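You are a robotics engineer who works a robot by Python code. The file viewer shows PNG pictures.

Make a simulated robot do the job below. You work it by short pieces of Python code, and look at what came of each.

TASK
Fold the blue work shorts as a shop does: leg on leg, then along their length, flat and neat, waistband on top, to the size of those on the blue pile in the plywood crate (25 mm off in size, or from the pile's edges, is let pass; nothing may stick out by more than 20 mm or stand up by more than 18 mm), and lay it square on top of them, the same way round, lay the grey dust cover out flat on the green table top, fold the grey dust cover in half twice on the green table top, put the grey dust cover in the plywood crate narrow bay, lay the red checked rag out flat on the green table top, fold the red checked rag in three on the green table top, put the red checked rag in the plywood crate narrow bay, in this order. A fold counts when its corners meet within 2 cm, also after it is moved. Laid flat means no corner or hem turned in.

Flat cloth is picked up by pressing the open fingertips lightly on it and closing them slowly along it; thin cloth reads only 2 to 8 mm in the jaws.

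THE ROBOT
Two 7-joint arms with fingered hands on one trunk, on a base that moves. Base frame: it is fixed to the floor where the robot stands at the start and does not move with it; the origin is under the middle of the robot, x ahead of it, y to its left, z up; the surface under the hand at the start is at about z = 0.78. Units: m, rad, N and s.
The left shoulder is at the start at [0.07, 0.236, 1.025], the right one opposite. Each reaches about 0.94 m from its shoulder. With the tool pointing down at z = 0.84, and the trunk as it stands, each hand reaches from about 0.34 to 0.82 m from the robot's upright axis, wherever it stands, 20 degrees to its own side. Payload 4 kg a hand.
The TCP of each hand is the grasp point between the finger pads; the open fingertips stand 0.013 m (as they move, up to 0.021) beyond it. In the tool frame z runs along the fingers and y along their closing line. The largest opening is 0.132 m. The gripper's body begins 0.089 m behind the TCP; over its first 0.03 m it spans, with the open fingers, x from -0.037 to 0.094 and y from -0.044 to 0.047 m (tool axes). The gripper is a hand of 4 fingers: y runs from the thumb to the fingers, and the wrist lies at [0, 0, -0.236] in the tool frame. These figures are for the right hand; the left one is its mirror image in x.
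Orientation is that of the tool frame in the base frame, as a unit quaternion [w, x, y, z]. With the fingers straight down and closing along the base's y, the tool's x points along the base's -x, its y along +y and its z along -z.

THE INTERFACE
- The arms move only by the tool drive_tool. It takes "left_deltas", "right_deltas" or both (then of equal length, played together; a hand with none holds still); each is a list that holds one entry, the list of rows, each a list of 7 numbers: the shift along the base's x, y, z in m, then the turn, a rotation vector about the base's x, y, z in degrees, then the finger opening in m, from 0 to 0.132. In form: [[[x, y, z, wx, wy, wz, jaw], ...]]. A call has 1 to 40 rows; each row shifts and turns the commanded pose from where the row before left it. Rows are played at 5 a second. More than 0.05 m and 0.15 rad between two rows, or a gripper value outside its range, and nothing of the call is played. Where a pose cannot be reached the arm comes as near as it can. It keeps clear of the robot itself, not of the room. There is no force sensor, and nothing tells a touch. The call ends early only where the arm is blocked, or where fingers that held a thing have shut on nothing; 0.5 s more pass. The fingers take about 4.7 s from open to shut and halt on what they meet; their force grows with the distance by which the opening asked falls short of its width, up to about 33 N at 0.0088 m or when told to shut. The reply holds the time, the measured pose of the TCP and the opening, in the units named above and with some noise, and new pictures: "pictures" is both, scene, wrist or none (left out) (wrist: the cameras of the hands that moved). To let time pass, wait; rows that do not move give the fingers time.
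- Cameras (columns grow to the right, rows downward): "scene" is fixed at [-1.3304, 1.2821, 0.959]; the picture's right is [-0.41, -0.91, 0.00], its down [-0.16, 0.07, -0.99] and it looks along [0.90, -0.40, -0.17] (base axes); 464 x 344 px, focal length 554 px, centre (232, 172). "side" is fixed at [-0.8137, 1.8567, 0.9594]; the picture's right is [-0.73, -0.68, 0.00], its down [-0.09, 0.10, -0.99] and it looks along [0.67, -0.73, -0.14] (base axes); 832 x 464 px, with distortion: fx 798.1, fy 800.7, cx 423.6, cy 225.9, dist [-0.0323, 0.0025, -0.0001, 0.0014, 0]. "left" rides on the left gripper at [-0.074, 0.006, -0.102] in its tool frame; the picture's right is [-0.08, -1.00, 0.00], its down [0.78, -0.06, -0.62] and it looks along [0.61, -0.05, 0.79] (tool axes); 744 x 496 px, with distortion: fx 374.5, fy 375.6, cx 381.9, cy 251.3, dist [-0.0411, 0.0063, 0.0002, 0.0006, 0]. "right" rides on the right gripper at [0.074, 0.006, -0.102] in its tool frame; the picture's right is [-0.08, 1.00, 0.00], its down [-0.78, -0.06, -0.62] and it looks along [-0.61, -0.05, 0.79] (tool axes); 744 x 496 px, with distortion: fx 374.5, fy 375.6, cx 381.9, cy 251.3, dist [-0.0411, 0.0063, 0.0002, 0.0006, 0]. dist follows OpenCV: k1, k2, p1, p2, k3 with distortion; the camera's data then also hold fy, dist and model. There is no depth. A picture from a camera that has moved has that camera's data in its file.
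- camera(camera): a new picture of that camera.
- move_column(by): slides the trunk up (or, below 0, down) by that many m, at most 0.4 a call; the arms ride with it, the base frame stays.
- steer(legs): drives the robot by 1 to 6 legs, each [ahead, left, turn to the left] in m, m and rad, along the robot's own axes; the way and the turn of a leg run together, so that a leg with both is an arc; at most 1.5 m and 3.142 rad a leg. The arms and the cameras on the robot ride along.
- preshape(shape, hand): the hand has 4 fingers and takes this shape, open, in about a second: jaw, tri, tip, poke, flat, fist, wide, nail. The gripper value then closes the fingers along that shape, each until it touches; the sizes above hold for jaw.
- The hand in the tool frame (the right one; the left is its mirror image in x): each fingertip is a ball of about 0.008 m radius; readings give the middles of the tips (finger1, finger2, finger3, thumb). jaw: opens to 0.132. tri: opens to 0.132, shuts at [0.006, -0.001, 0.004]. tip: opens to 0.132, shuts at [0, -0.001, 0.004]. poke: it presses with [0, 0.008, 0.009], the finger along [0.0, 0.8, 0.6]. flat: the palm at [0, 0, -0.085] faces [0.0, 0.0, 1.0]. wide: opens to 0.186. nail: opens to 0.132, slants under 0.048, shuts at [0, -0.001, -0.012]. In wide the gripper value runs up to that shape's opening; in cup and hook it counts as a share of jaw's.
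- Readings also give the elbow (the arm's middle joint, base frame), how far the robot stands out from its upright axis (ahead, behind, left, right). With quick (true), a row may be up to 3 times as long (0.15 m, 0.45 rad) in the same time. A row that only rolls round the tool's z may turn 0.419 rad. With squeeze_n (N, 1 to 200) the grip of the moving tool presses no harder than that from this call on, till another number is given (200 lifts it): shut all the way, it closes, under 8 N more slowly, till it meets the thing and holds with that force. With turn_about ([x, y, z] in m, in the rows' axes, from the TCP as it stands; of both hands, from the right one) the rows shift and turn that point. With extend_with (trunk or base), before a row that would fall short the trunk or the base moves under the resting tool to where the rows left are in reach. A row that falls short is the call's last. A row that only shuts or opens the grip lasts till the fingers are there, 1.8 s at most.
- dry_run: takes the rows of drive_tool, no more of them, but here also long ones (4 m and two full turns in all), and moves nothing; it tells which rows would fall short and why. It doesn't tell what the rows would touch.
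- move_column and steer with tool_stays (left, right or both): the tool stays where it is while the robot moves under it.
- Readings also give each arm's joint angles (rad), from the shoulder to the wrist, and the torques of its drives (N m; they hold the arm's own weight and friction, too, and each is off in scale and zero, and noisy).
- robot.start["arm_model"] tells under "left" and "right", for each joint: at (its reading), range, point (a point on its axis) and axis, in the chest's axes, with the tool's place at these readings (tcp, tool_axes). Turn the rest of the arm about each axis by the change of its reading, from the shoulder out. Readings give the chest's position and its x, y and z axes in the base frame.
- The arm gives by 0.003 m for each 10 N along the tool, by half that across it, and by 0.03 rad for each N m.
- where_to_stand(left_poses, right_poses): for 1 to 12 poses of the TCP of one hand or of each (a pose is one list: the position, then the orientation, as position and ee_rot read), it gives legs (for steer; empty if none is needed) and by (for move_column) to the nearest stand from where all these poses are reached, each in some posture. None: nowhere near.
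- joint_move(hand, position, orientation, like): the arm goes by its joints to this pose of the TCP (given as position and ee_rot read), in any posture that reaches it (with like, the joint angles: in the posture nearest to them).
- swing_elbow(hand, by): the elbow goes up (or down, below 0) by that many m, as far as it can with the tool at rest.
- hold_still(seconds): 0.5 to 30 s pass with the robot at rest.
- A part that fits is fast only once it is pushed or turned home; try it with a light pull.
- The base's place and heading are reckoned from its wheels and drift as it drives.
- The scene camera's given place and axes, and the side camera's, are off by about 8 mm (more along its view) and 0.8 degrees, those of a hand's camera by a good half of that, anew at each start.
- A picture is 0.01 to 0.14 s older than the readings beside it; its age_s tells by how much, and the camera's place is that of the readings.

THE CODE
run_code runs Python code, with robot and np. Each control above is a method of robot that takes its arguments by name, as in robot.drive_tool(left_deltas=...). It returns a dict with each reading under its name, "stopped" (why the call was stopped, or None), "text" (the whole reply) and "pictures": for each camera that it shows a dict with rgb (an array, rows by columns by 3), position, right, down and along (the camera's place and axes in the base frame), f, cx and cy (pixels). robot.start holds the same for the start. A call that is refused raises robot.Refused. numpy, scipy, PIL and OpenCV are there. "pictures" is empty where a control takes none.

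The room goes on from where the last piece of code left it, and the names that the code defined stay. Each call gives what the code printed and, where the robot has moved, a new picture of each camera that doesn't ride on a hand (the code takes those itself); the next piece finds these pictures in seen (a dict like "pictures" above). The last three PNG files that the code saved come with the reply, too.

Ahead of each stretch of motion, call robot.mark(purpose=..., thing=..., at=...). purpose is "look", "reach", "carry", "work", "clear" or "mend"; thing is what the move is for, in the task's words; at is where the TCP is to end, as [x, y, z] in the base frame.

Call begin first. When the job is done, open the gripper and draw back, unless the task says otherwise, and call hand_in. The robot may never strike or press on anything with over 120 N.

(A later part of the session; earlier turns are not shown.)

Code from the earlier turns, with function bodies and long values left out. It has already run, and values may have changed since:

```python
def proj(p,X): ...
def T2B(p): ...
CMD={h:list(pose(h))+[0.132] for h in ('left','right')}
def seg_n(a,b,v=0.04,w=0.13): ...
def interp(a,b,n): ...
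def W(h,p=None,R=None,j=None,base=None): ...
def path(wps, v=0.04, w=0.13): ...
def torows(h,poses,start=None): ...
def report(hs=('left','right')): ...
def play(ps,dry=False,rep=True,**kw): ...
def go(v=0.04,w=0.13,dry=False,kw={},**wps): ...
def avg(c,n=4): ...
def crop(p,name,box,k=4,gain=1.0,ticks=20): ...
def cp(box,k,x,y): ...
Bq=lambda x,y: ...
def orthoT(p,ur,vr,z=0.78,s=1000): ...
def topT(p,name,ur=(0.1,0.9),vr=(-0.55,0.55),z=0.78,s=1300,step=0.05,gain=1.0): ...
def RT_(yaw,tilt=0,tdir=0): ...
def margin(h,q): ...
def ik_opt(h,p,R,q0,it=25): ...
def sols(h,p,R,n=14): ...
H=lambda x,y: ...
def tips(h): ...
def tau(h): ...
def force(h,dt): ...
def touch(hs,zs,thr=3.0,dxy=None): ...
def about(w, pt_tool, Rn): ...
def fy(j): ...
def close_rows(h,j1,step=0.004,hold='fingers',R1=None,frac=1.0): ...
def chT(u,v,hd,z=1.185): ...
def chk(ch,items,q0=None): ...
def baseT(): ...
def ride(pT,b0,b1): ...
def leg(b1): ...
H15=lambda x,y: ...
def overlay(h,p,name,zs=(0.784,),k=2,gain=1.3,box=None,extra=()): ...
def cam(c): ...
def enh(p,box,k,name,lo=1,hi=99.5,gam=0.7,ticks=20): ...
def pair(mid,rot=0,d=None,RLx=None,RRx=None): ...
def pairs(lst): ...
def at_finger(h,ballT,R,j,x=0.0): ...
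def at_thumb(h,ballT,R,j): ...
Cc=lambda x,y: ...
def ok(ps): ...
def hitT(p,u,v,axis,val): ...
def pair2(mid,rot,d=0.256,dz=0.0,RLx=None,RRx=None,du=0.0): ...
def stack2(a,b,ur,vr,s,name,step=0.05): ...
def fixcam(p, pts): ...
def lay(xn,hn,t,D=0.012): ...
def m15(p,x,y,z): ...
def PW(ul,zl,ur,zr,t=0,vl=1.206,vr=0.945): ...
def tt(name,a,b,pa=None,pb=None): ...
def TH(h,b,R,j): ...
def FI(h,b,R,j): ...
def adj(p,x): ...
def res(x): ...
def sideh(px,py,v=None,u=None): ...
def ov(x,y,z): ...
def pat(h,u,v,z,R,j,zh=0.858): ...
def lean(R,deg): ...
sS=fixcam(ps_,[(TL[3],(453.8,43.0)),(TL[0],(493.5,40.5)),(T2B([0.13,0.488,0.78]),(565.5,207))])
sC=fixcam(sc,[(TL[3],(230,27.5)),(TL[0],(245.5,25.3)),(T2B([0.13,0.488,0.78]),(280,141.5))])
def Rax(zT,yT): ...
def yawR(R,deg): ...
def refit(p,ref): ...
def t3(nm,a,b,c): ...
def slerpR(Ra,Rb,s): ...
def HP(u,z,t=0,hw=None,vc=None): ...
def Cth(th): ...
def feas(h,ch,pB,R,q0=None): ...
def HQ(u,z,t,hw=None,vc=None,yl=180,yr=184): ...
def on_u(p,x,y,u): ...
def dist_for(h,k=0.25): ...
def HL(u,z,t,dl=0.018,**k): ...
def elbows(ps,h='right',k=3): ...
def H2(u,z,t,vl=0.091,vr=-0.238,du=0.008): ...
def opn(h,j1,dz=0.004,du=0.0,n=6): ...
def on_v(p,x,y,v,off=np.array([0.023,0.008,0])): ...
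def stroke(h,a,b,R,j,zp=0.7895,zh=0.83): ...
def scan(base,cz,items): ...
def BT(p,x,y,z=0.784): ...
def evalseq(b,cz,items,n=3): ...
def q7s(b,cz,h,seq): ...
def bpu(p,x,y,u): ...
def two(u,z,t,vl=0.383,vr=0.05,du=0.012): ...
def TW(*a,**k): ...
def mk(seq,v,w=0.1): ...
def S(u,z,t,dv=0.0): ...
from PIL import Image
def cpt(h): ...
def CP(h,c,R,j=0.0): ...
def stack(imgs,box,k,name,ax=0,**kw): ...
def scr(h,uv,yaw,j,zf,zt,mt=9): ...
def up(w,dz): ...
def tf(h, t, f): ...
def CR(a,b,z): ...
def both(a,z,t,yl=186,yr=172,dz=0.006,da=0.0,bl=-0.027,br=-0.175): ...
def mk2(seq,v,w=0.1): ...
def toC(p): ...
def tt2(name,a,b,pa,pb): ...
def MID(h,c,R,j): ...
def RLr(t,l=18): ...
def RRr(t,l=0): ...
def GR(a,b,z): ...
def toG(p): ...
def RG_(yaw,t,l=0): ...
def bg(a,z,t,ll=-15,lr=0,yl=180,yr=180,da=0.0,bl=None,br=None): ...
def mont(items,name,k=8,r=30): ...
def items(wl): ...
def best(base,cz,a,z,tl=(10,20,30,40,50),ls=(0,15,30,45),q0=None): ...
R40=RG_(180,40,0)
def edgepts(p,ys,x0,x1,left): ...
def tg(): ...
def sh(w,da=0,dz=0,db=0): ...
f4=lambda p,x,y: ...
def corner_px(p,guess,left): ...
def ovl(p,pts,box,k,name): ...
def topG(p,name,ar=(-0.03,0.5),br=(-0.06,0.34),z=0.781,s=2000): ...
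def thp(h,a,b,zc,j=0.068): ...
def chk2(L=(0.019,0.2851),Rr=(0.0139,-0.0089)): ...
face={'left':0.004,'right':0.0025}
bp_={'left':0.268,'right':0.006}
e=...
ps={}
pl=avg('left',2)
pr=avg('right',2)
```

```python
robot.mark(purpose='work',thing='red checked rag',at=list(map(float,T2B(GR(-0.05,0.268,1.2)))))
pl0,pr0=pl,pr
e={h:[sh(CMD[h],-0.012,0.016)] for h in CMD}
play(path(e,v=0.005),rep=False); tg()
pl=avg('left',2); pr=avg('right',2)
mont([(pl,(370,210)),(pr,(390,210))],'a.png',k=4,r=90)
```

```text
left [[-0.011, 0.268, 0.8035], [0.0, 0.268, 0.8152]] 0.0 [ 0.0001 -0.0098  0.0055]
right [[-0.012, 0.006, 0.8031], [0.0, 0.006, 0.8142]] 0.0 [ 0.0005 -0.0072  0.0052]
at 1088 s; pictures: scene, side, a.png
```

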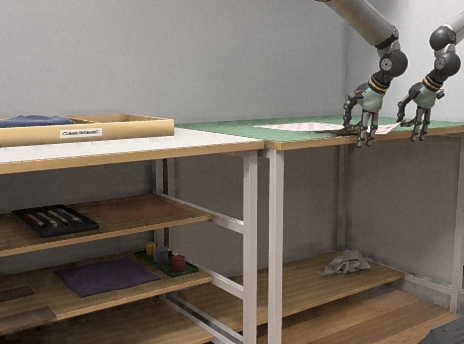

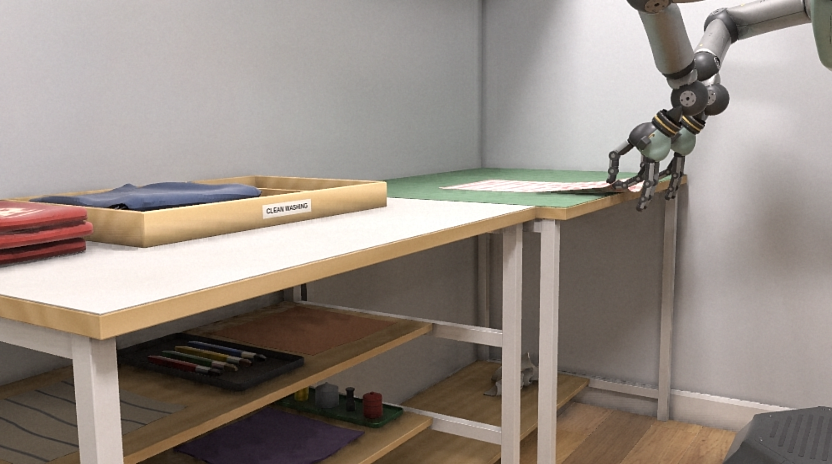

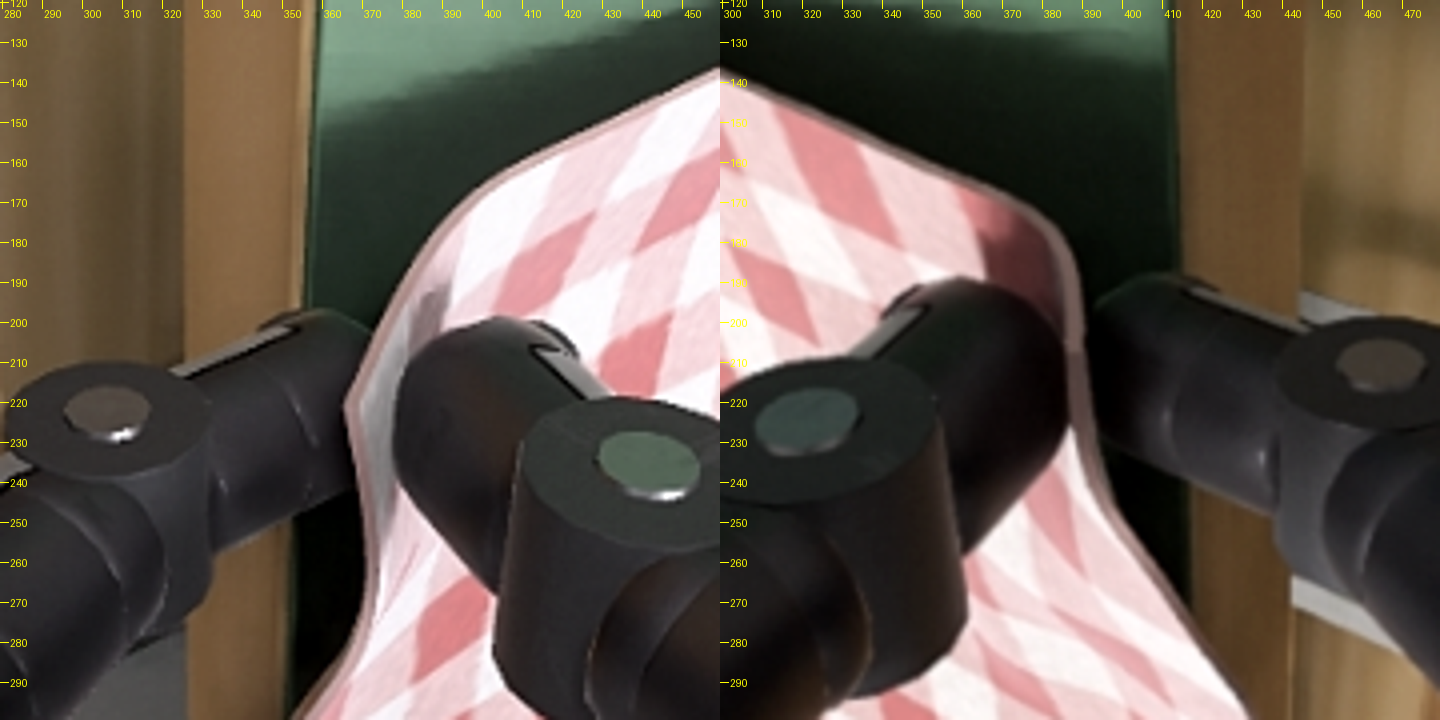

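```python
OFF={h:cpt(h) for h in CMD}; print(OFF)
BL,BR=0.2705,0.0035
def bq(a,z,t,l=0,**k): return bg(a,z,t,ll=-l,lr=l,**k)
s1=[bq(-0.012,0.90,35,3),bq(-0.022,1.00,28,8)]
s2=[bq(-0.04,1.12,22,14),bq(-0.062,1.228,18,18)]
s3=[bq(-0.05,1.16,20,16),bq(0.03,1.135,27,12),bq(0.16,1.075,35,6),bq(0.27,0.98,40,2),bq(0.315,0.94,42,0)]
ps=mk2(s1+s2+s3,[0.025,0.03,0.03,0.025,0.025,0.025,0.025,0.025,0.015])
print(len(ps['left']),ok(ps),elbows(ps))
```

```text
{'left': array([-0.0001, -0.0017,  0.0063]), 'right': array([0.0003, 0.001 , 0.0057])}
every row is in reach
left fingertips at the last pose, as now bent (base frame): [[0.318, 0.294, 0.89], [0.38, 0.28, 0.936], [0.328, 0.249, 0.891], [0.39, 0.281, 0.948]]
right fingertips at the last pose, as now bent (base frame): [[0.366, -0.015, 0.89], [0.417, 0.015, 0.935], [0.359, 0.031, 0.89], [0.429, 0.017, 0.947]]
42 True [-0.297 -0.32  -0.348 -0.367 -0.376 -0.374 -0.377 -0.355 -0.331 -0.308 -0.289 -0.269 -0.25  -0.231 -0.232]
at 1088 s; pictures: scene, side
```

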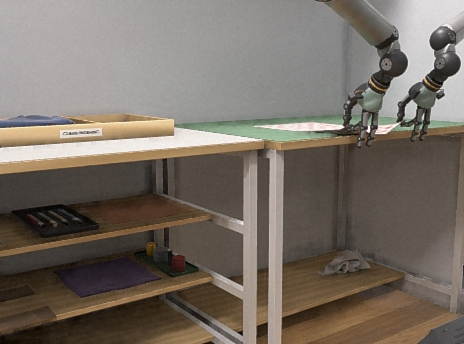

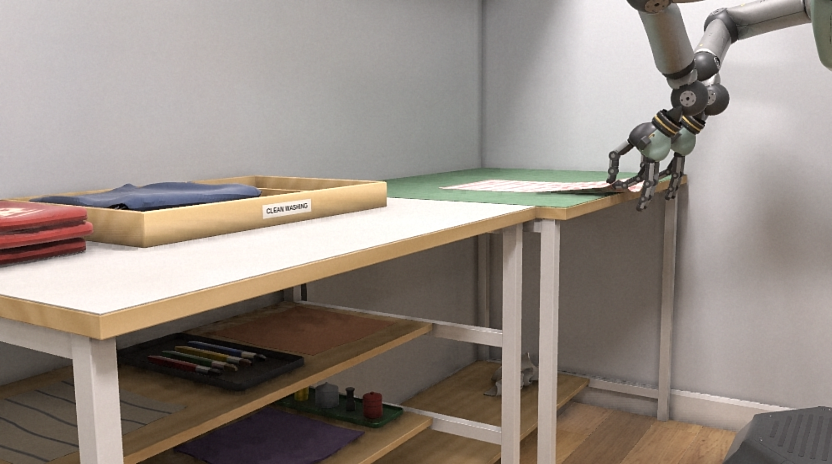

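```python
pl0,pr0=pl,pr
play(mk2(s1+[bq(-0.03,1.07,24,12)],[0.02,0.025,0.025]),rep=False); tg()
pl=avg('left',2); pr=avg('right',2)
mont([(pl,(370,210)),(pr,(390,210))],'a.png',k=4,r=90)
```

```text
left [[-0.039, 0.269, 1.0676], [-0.026, 0.27, 1.0758]] 0.0 [ 0.0004 -0.0089  0.0049]
right [[-0.039, 0.004, 1.0672], [-0.024, 0.002, 1.0743]] 0.0 [ 0.0001 -0.0073  0.0055]
at 1092 s; pictures: scene, side, a.png
```

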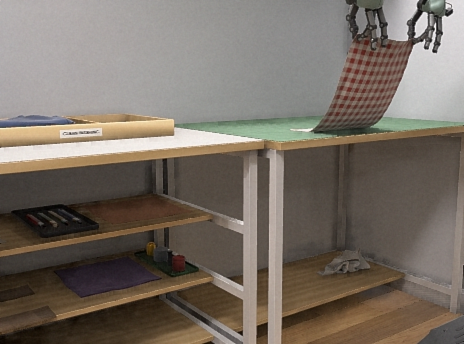

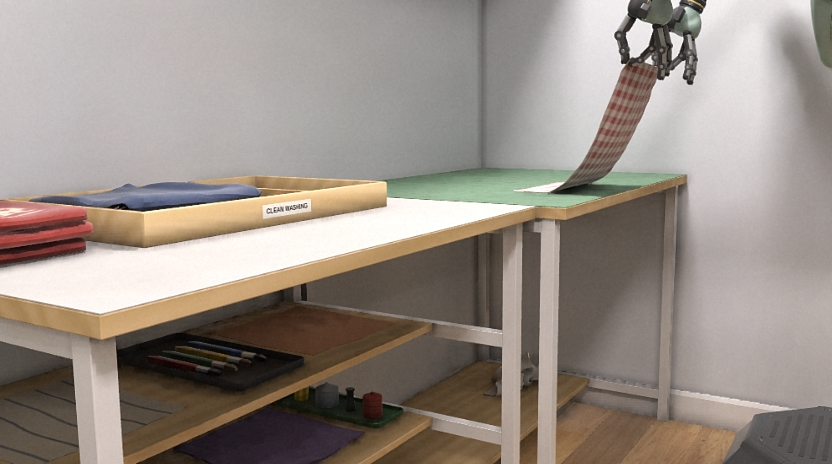

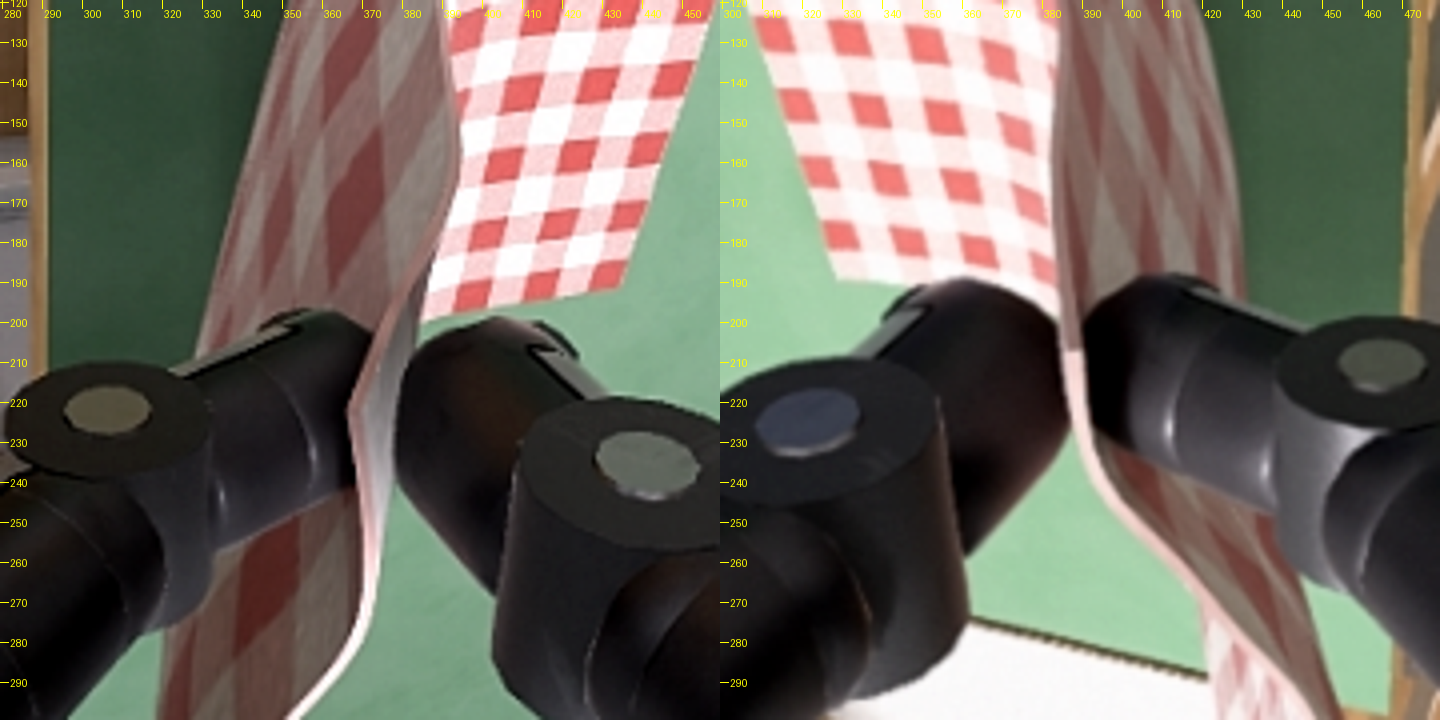

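```python
BL,BR=0.272,0.002
play(mk2([bq(-0.045,1.15,21,15),bq(-0.062,1.228,18,18)],[0.025,0.018]),rep=False); tg()
pl=avg('left',2); pr=avg('right',2)
Image.fromarray(np.concatenate([pl['rgb'],pr['rgb']],1)).save('c.png')
ps_=refit(avg('side',4),sS); enh(ps_,(540,90,720,230),5,'a.png',gam=1.0)
```

```text
left [[-0.071, 0.27, 1.2263], [-0.057, 0.272, 1.233]] 0.0 [ 0.0004 -0.0089  0.0049]
right [[-0.071, 0.003, 1.2262], [-0.056, 0.001, 1.2315]] 0.0 [ 0.0001 -0.0073  0.0055]
at 1096 s; pictures: scene, side, c.png, a.png
```

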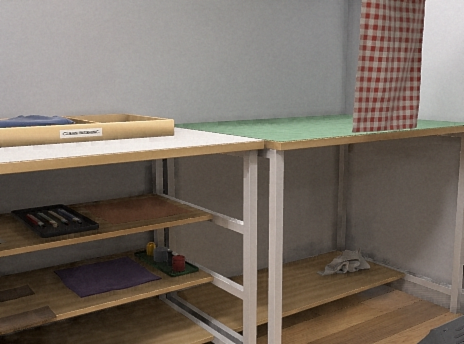

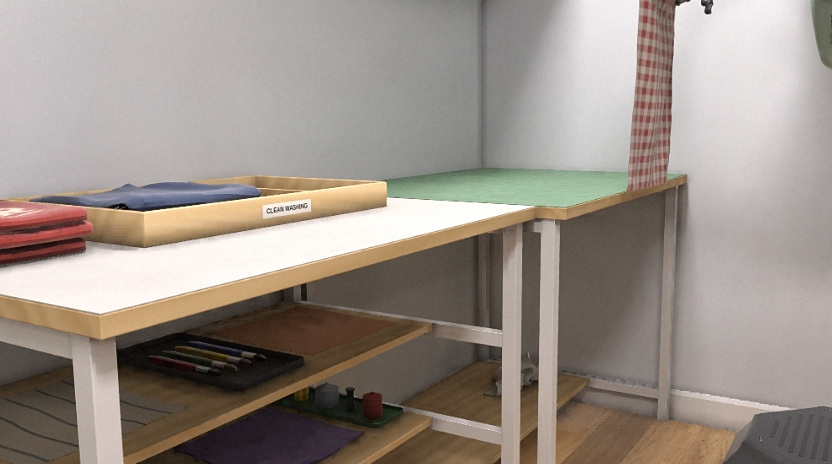

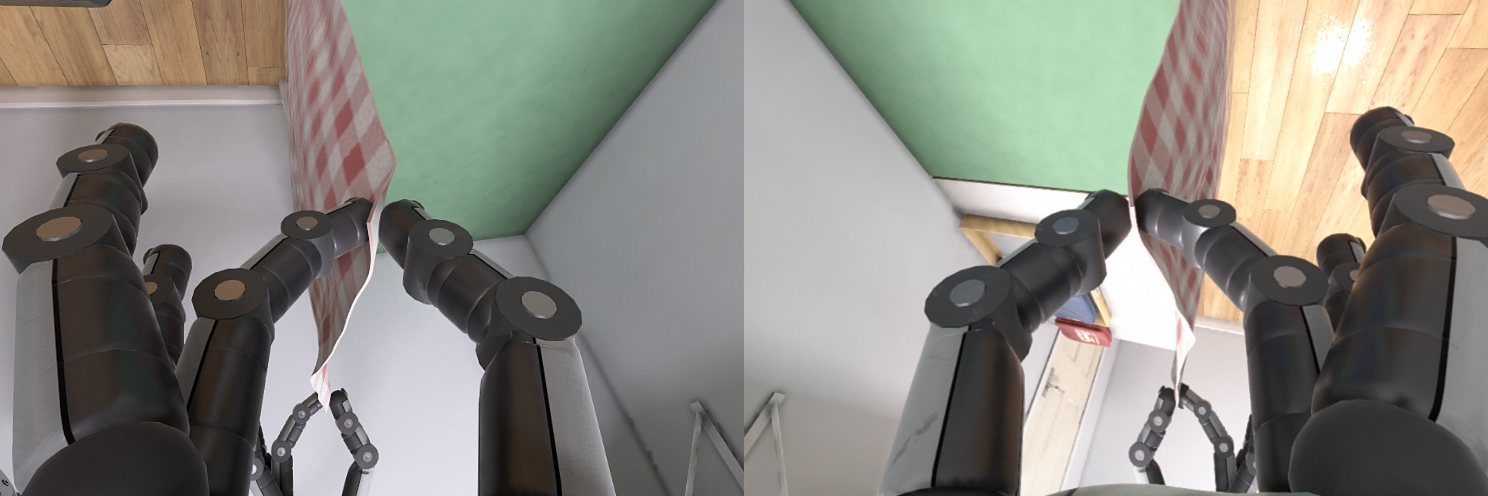

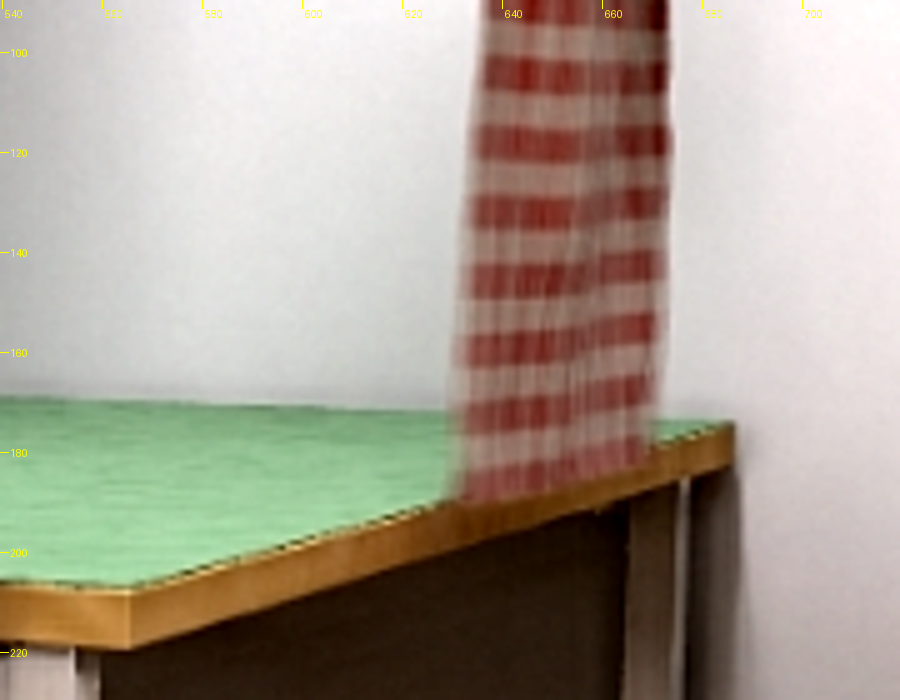

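```python
robot.mark(purpose='work',thing='red checked rag',at=list(map(float,T2B(GR(0.315,0.272,0.94)))))
s3=[bq(-0.062,1.17,20,16),bq(-0.03,1.14,23,14),bq(0.05,1.12,28,11),bq(0.16,1.075,35,6),bq(0.26,0.99,40,2),bq(0.305,0.945,42,0)]
play(mk2(s3,[0.02,0.02,0.025,0.025,0.025,0.015]),rep=False); tg()
pl=avg('left',2); pr=avg('right',2)
Image.fromarray(np.concatenate([pl['rgb'],pr['rgb']],1)).save('c.png')
ps_=refit(avg('side',6),sS); enh(ps_,(470,90,690,230),5,'a.png',gam=1.0)
pc_=refit(avg('scene',6),sC); enh(pc_,(265,60,425,165),7,'b.png',gam=1.0)
```

```text
left [[0.3, 0.271, 0.9398], [0.31, 0.27, 0.953]] 0.0 [ 0.0007 -0.0096  0.0038]
right [[0.299, 0.001, 0.9402], [0.311, 0.001, 0.9516]] 0.0 [ 0.0001 -0.0073  0.0055]
at 1104 s; pictures: scene, side, c.png, a.png, b.png
```

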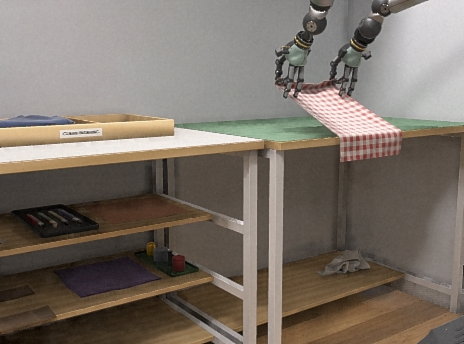

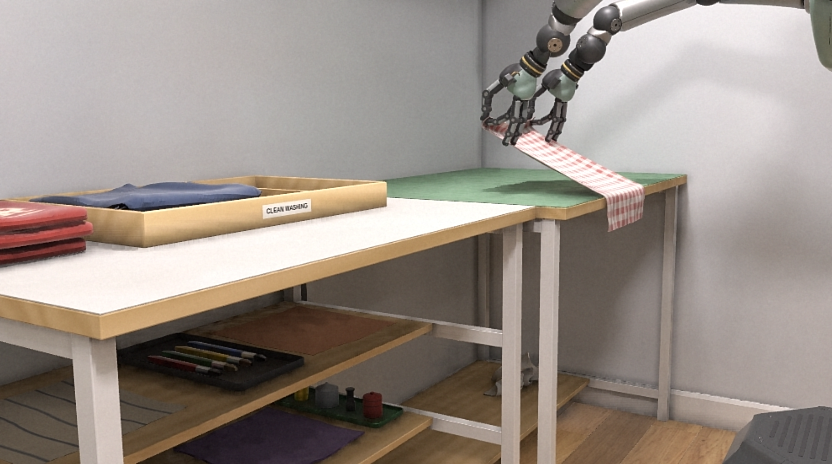

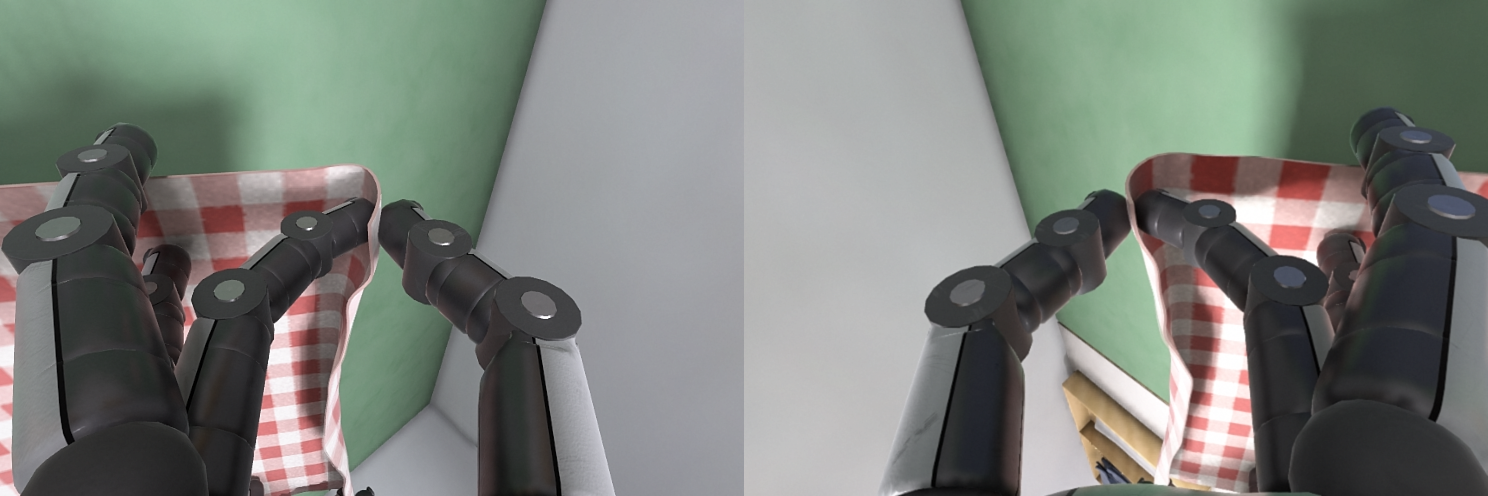

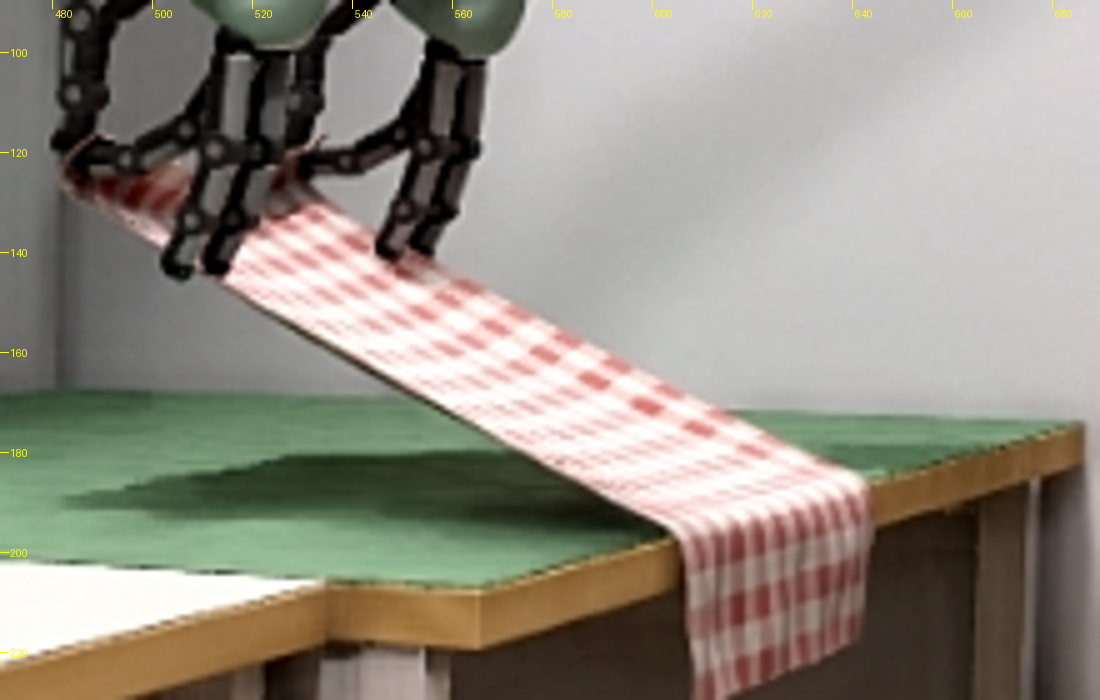

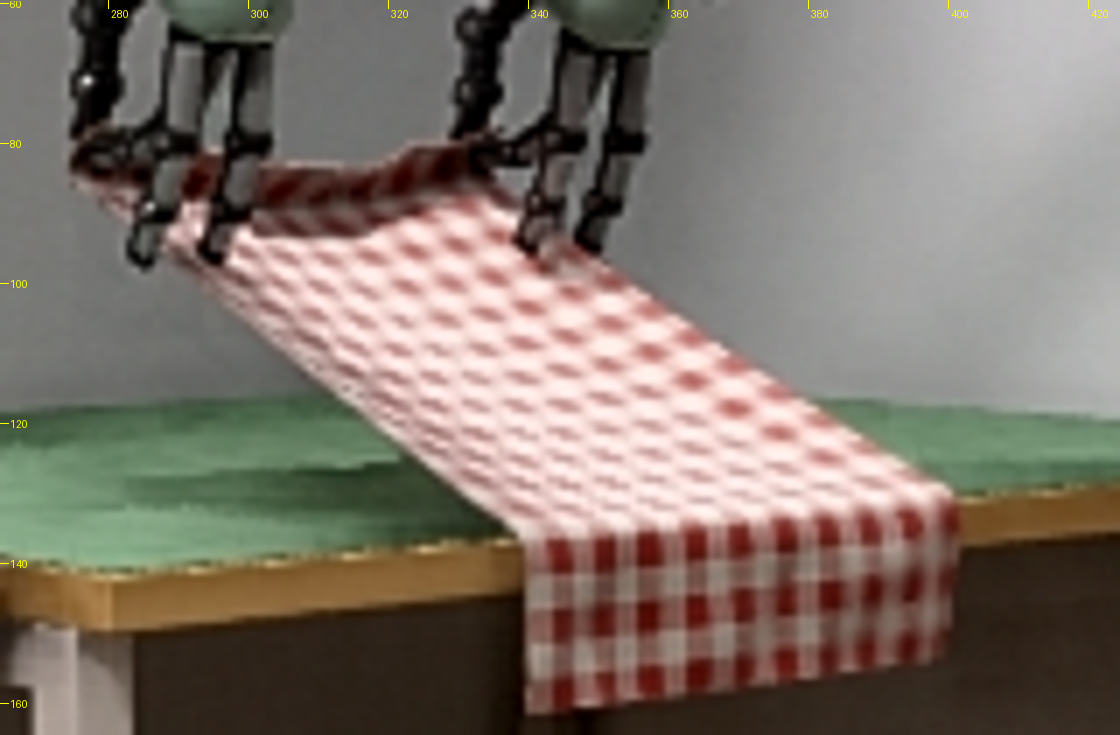

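```python
def look1():
    global ps_,pc_
    ps_=refit(avg('side',6),sS); enh(ps_,(460,90,680,230),5,'a.png',gam=1.0)
    pc_=refit(avg('scene',6),sC); enh(pc_,(320,115,420,165),12,'b.png',gam=1.0,ticks=10)
ps=mk2([bq(0.337,0.96,43,0)],[0.008]); print(ok(ps))
play(ps,rep=False); tg(); look1()
pl=avg('left',2); pr=avg('right',2)
mont([(pl,(370,210)),(pr,(390,210))],'c.png',k=4,r=90)
```

```text
every row is in reach
left fingertips at the last pose, as now bent (base frame): [[0.345, 0.298, 0.909], [0.402, 0.283, 0.956], [0.351, 0.253, 0.91], [0.411, 0.285, 0.968]]
right fingertips at the last pose, as now bent (base frame): [[0.391, -0.013, 0.91], [0.439, 0.017, 0.956], [0.386, 0.033, 0.911], [0.45, 0.019, 0.967]]
True
left [[0.332, 0.272, 0.9548], [0.341, 0.271, 0.9681]] 0.0 [ 0.0007 -0.0096  0.0038]
right [[0.331, 0.002, 0.9555], [0.342, 0.002, 0.9671]] 0.0 [ 0.0001 -0.0073  0.0055]
at 1106 s; pictures: scene, side, a.png, b.png, c.png
```

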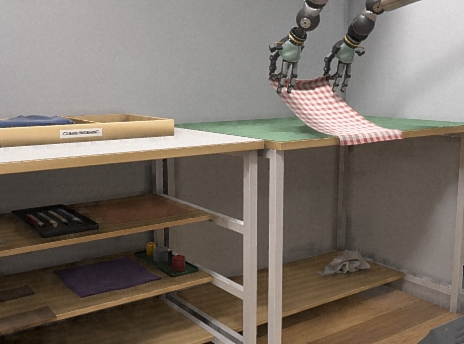

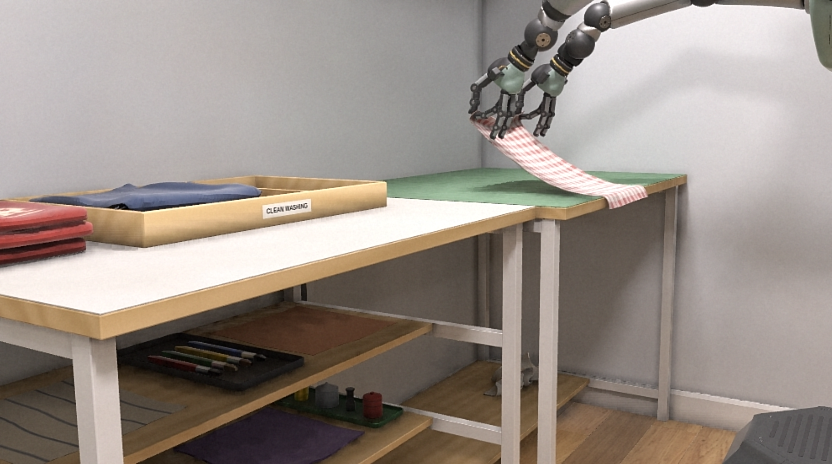

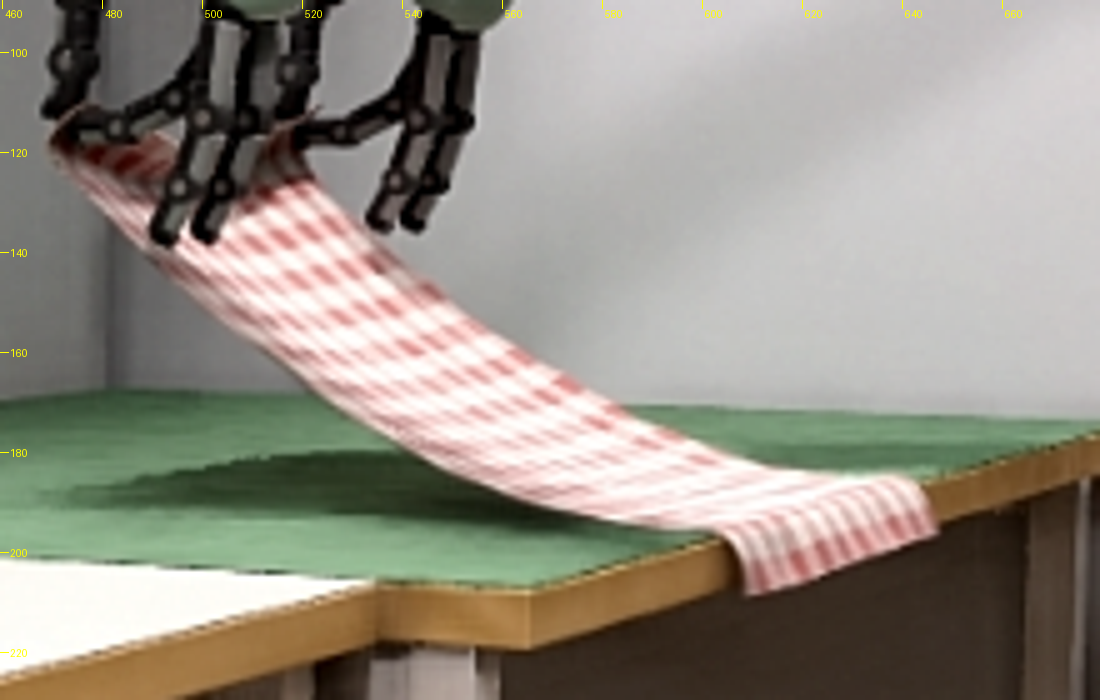

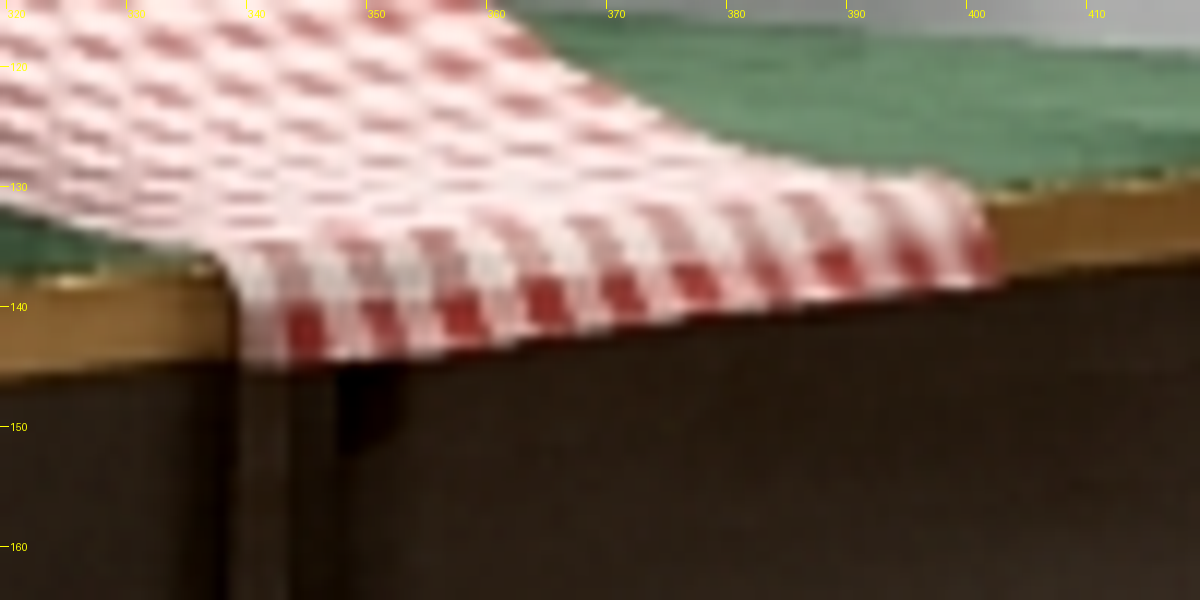

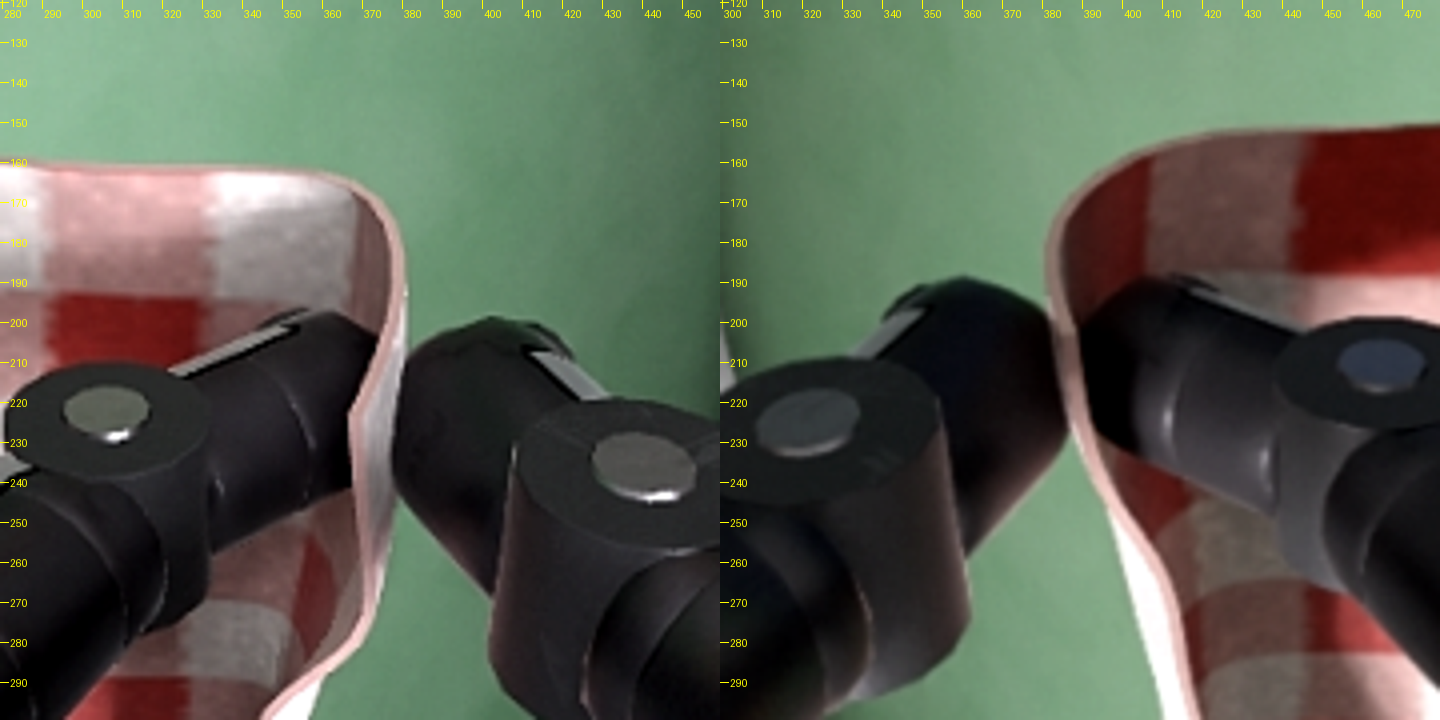

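```python
ps=mk2([bq(0.352,0.93,44,0),bq(0.368,0.905,45,0)],[0.009,0.007]); print(ok(ps))
play(ps,rep=False); tg(); look1()
```

```text
every row is in reach
left fingertips at the last pose, as now bent (base frame): [[0.378, 0.303, 0.852], [0.433, 0.287, 0.901], [0.383, 0.257, 0.853], [0.442, 0.289, 0.913]]
right fingertips at the last pose, as now bent (base frame): [[0.424, -0.009, 0.853], [0.47, 0.021, 0.901], [0.418, 0.037, 0.854], [0.481, 0.023, 0.913]]
True
left [[0.363, 0.27, 0.9004], [0.372, 0.269, 0.914]] 0.0 [ 0.0007 -0.0096  0.0038]
right [[0.363, 0.002, 0.9001], [0.374, 0.002, 0.9121]] 0.0 [ 0.0001 -0.0073  0.0055]
at 1109 s; pictures: scene, side, a.png, b.png
```

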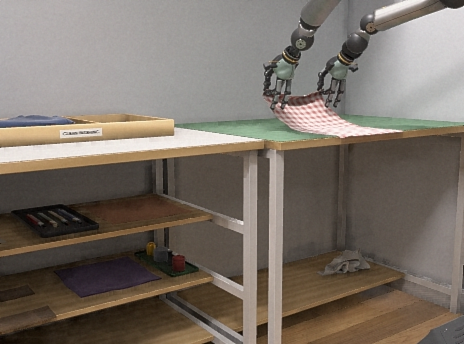

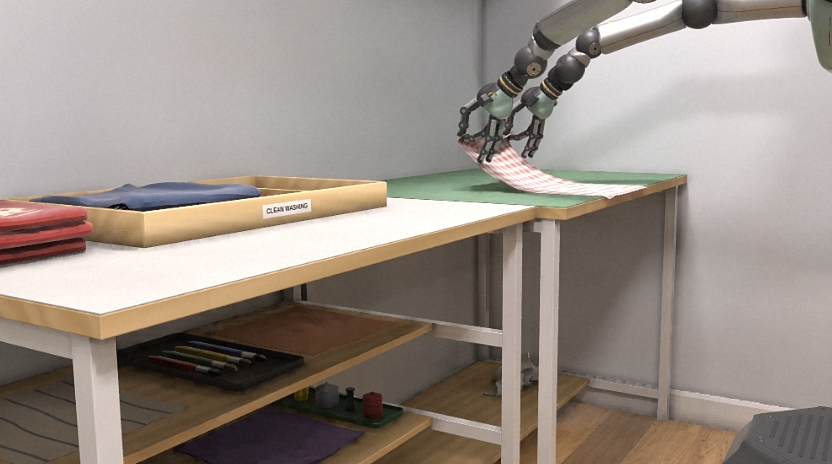

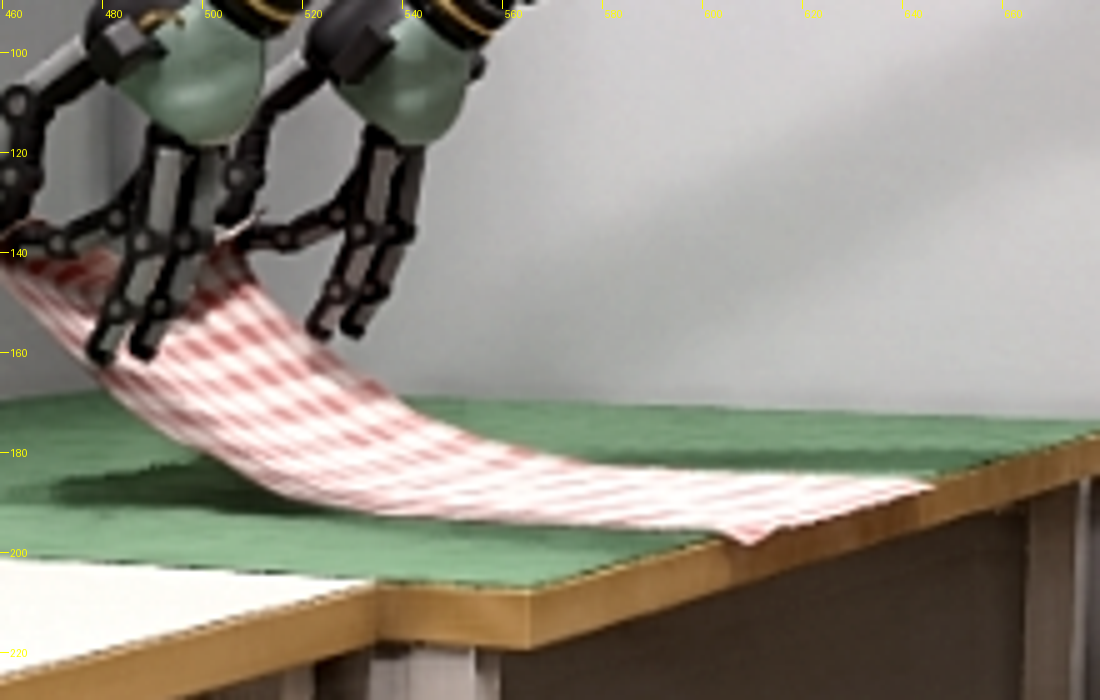

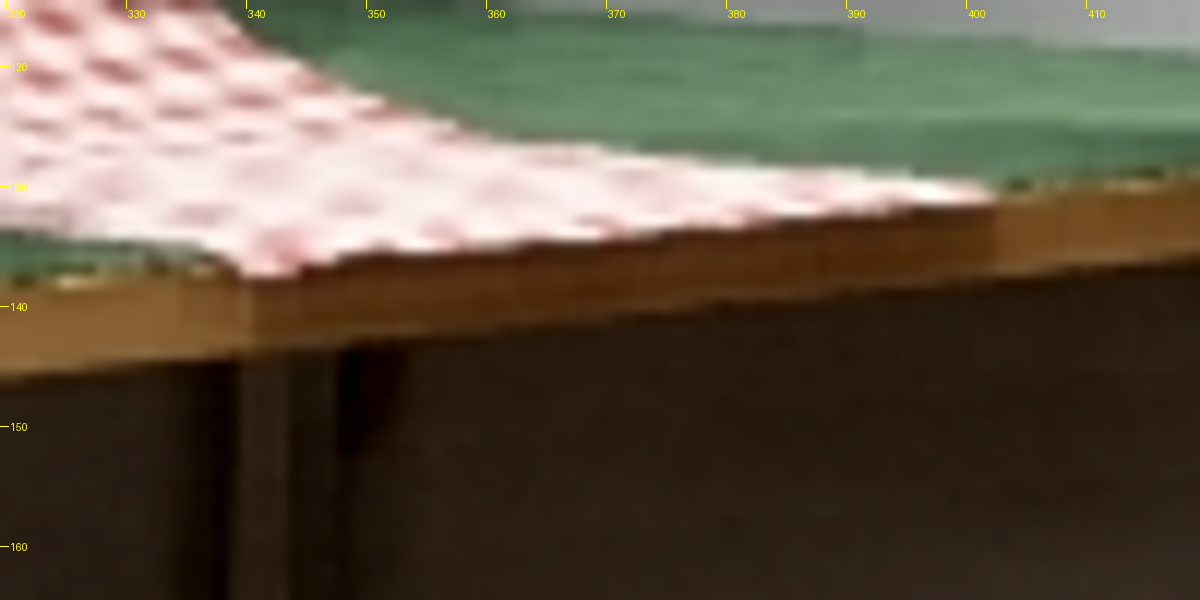

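```python
robot.mark(purpose='work',thing='red checked rag',at=list(map(float,T2B(GR(0.153,0.272,0.802)))))
ps=mk2([bq(0.335,0.893,41,0),bq(0.29,0.89,35,0),bq(0.24,0.878,27,0),bq(0.195,0.85,19,0),bq(0.175,0.828,13,0)],[0.012,0.014,0.014,0.012,0.009]); print(ok(ps),elbows(ps).min())
play(ps,rep=False); tg()
ps_=refit(avg('side',6),sS); enh(ps_,(480,120,670,220),6,'a.png',gam=1.0)
pl=avg('left',3); pr=avg('right',3)
Image.fromarray(np.concatenate([pl['rgb'],pr['rgb']],1)).save('c.png')
```

```text
every row is in reach
left fingertips at the last pose, as now bent (base frame): [[0.167, 0.273, 0.814], [0.24, 0.26, 0.827], [0.173, 0.227, 0.815], [0.254, 0.262, 0.834]]
right fingertips at the last pose, as now bent (base frame): [[0.213, -0.038, 0.813], [0.277, -0.006, 0.827], [0.207, 0.007, 0.814], [0.292, -0.004, 0.832]]
True -0.229
left [[0.167, 0.271, 0.8273], [0.182, 0.27, 0.8341]] 0.0 [ 0.0007 -0.0096  0.0038]
right [[0.166, 0.002, 0.8274], [0.182, 0.002, 0.8317]] 0.0 [ 0.0001 -0.0073  0.0055]
at 1114 s; pictures: scene, side, a.png, c.png
```

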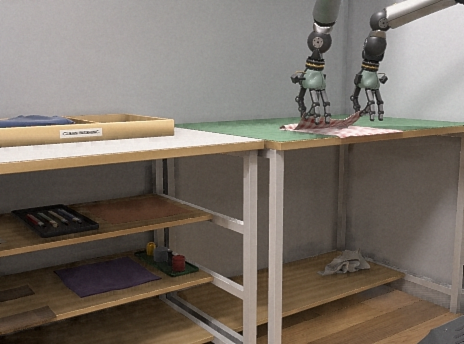

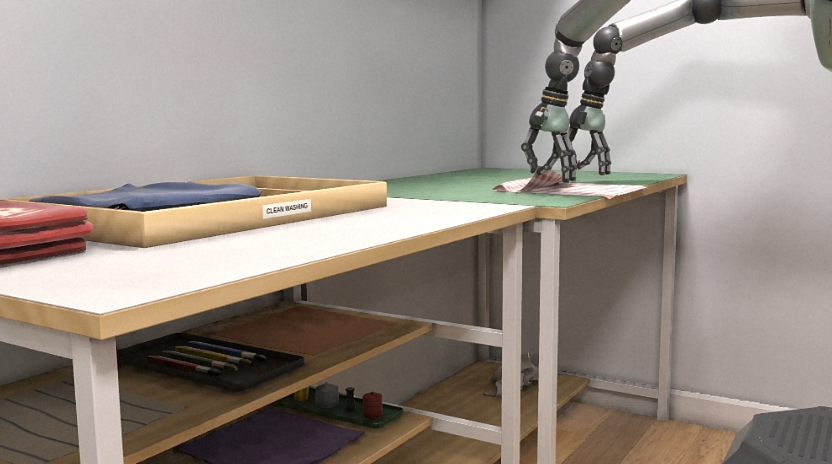

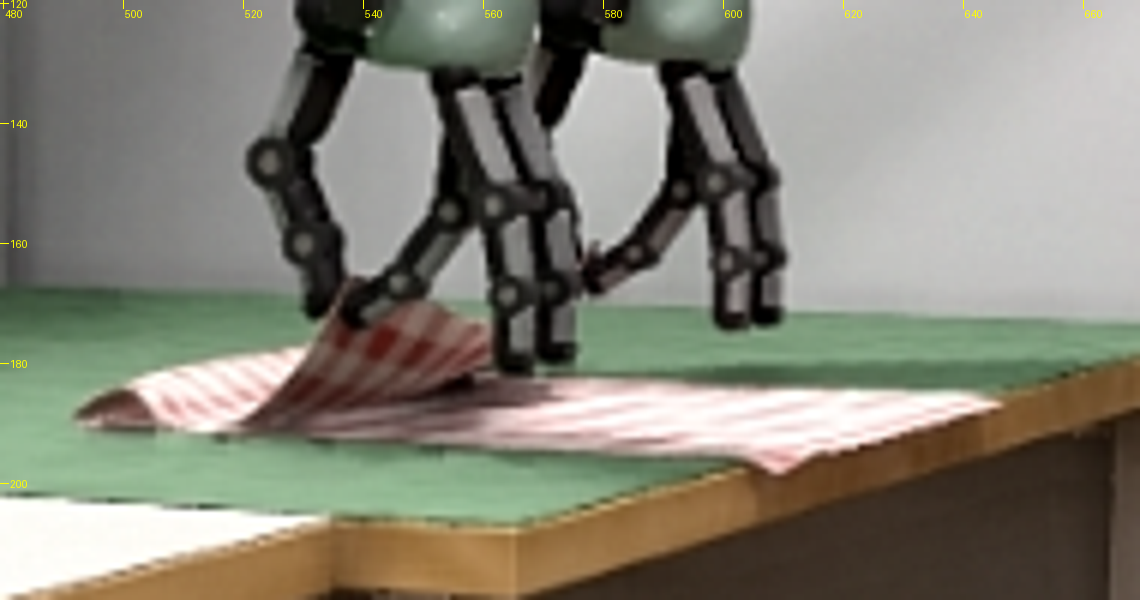

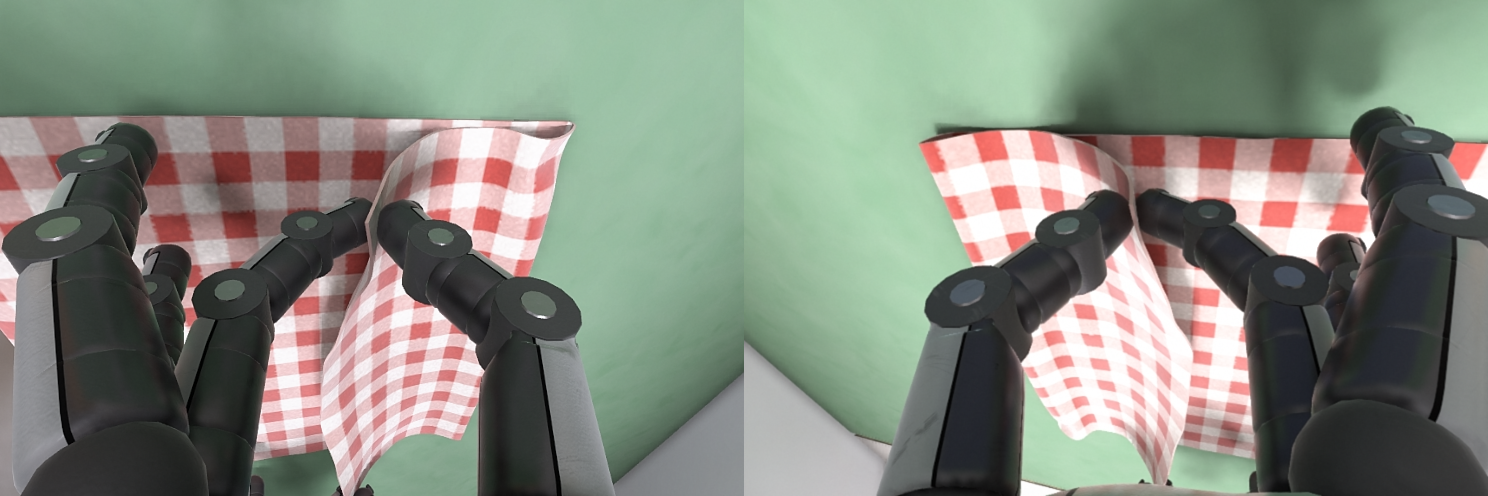

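```python
A=topG(pl,None,ar=(-0.03,0.33),br=(0.22,0.31),s=3000); B=topG(pr,None,ar=(-0.03,0.33),br=(-0.04,0.05),s=3000)
Image.fromarray(np.hstack([A,B])).save('a.png')
print('foldL',f4(pl,574,124),'foldR',f4(pr,176,141))
def stripes(p,b,ar=(0.0,0.21),z=0.781):
    aa=np.arange(*ar,0.0005); v=[]
    for a in aa:
        x,y=proj(p,T2B(GR(a,b,z))); 
        v.append(p['rgb'][int(round(y)),int(round(x))].astype(float) if 0<=x<743 and 0<=y<495 else np.full(3,np.nan))
    v=np.array(v); r=v[:,1]/v[:,0]; d=np.abs(np.convolve(r,[1,1,1,0,-1,-1,-1],'same'))
    from scipy.signal import find_peaks
    i,_=find_peaks(np.nan_to_num(d),height=0.15,distance=14); return np.round(aa[i],4)
print(stripes(pl,0.278)); print(stripes(pr,-0.004))
```

```text
foldL [0.2794 0.289 ] foldR [ 0.2955 -0.0042]
[0.0405 0.0595 0.076  0.084  0.0985 0.1135 0.128  0.1425 0.1575 0.1715 0.186  0.202 ]
[0.0485 0.0585 0.082  0.0895 0.109  0.1235 0.1385 0.1535 0.1685 0.183  0.199  0.207 ]
at 1114 s; pictures: a.png
```

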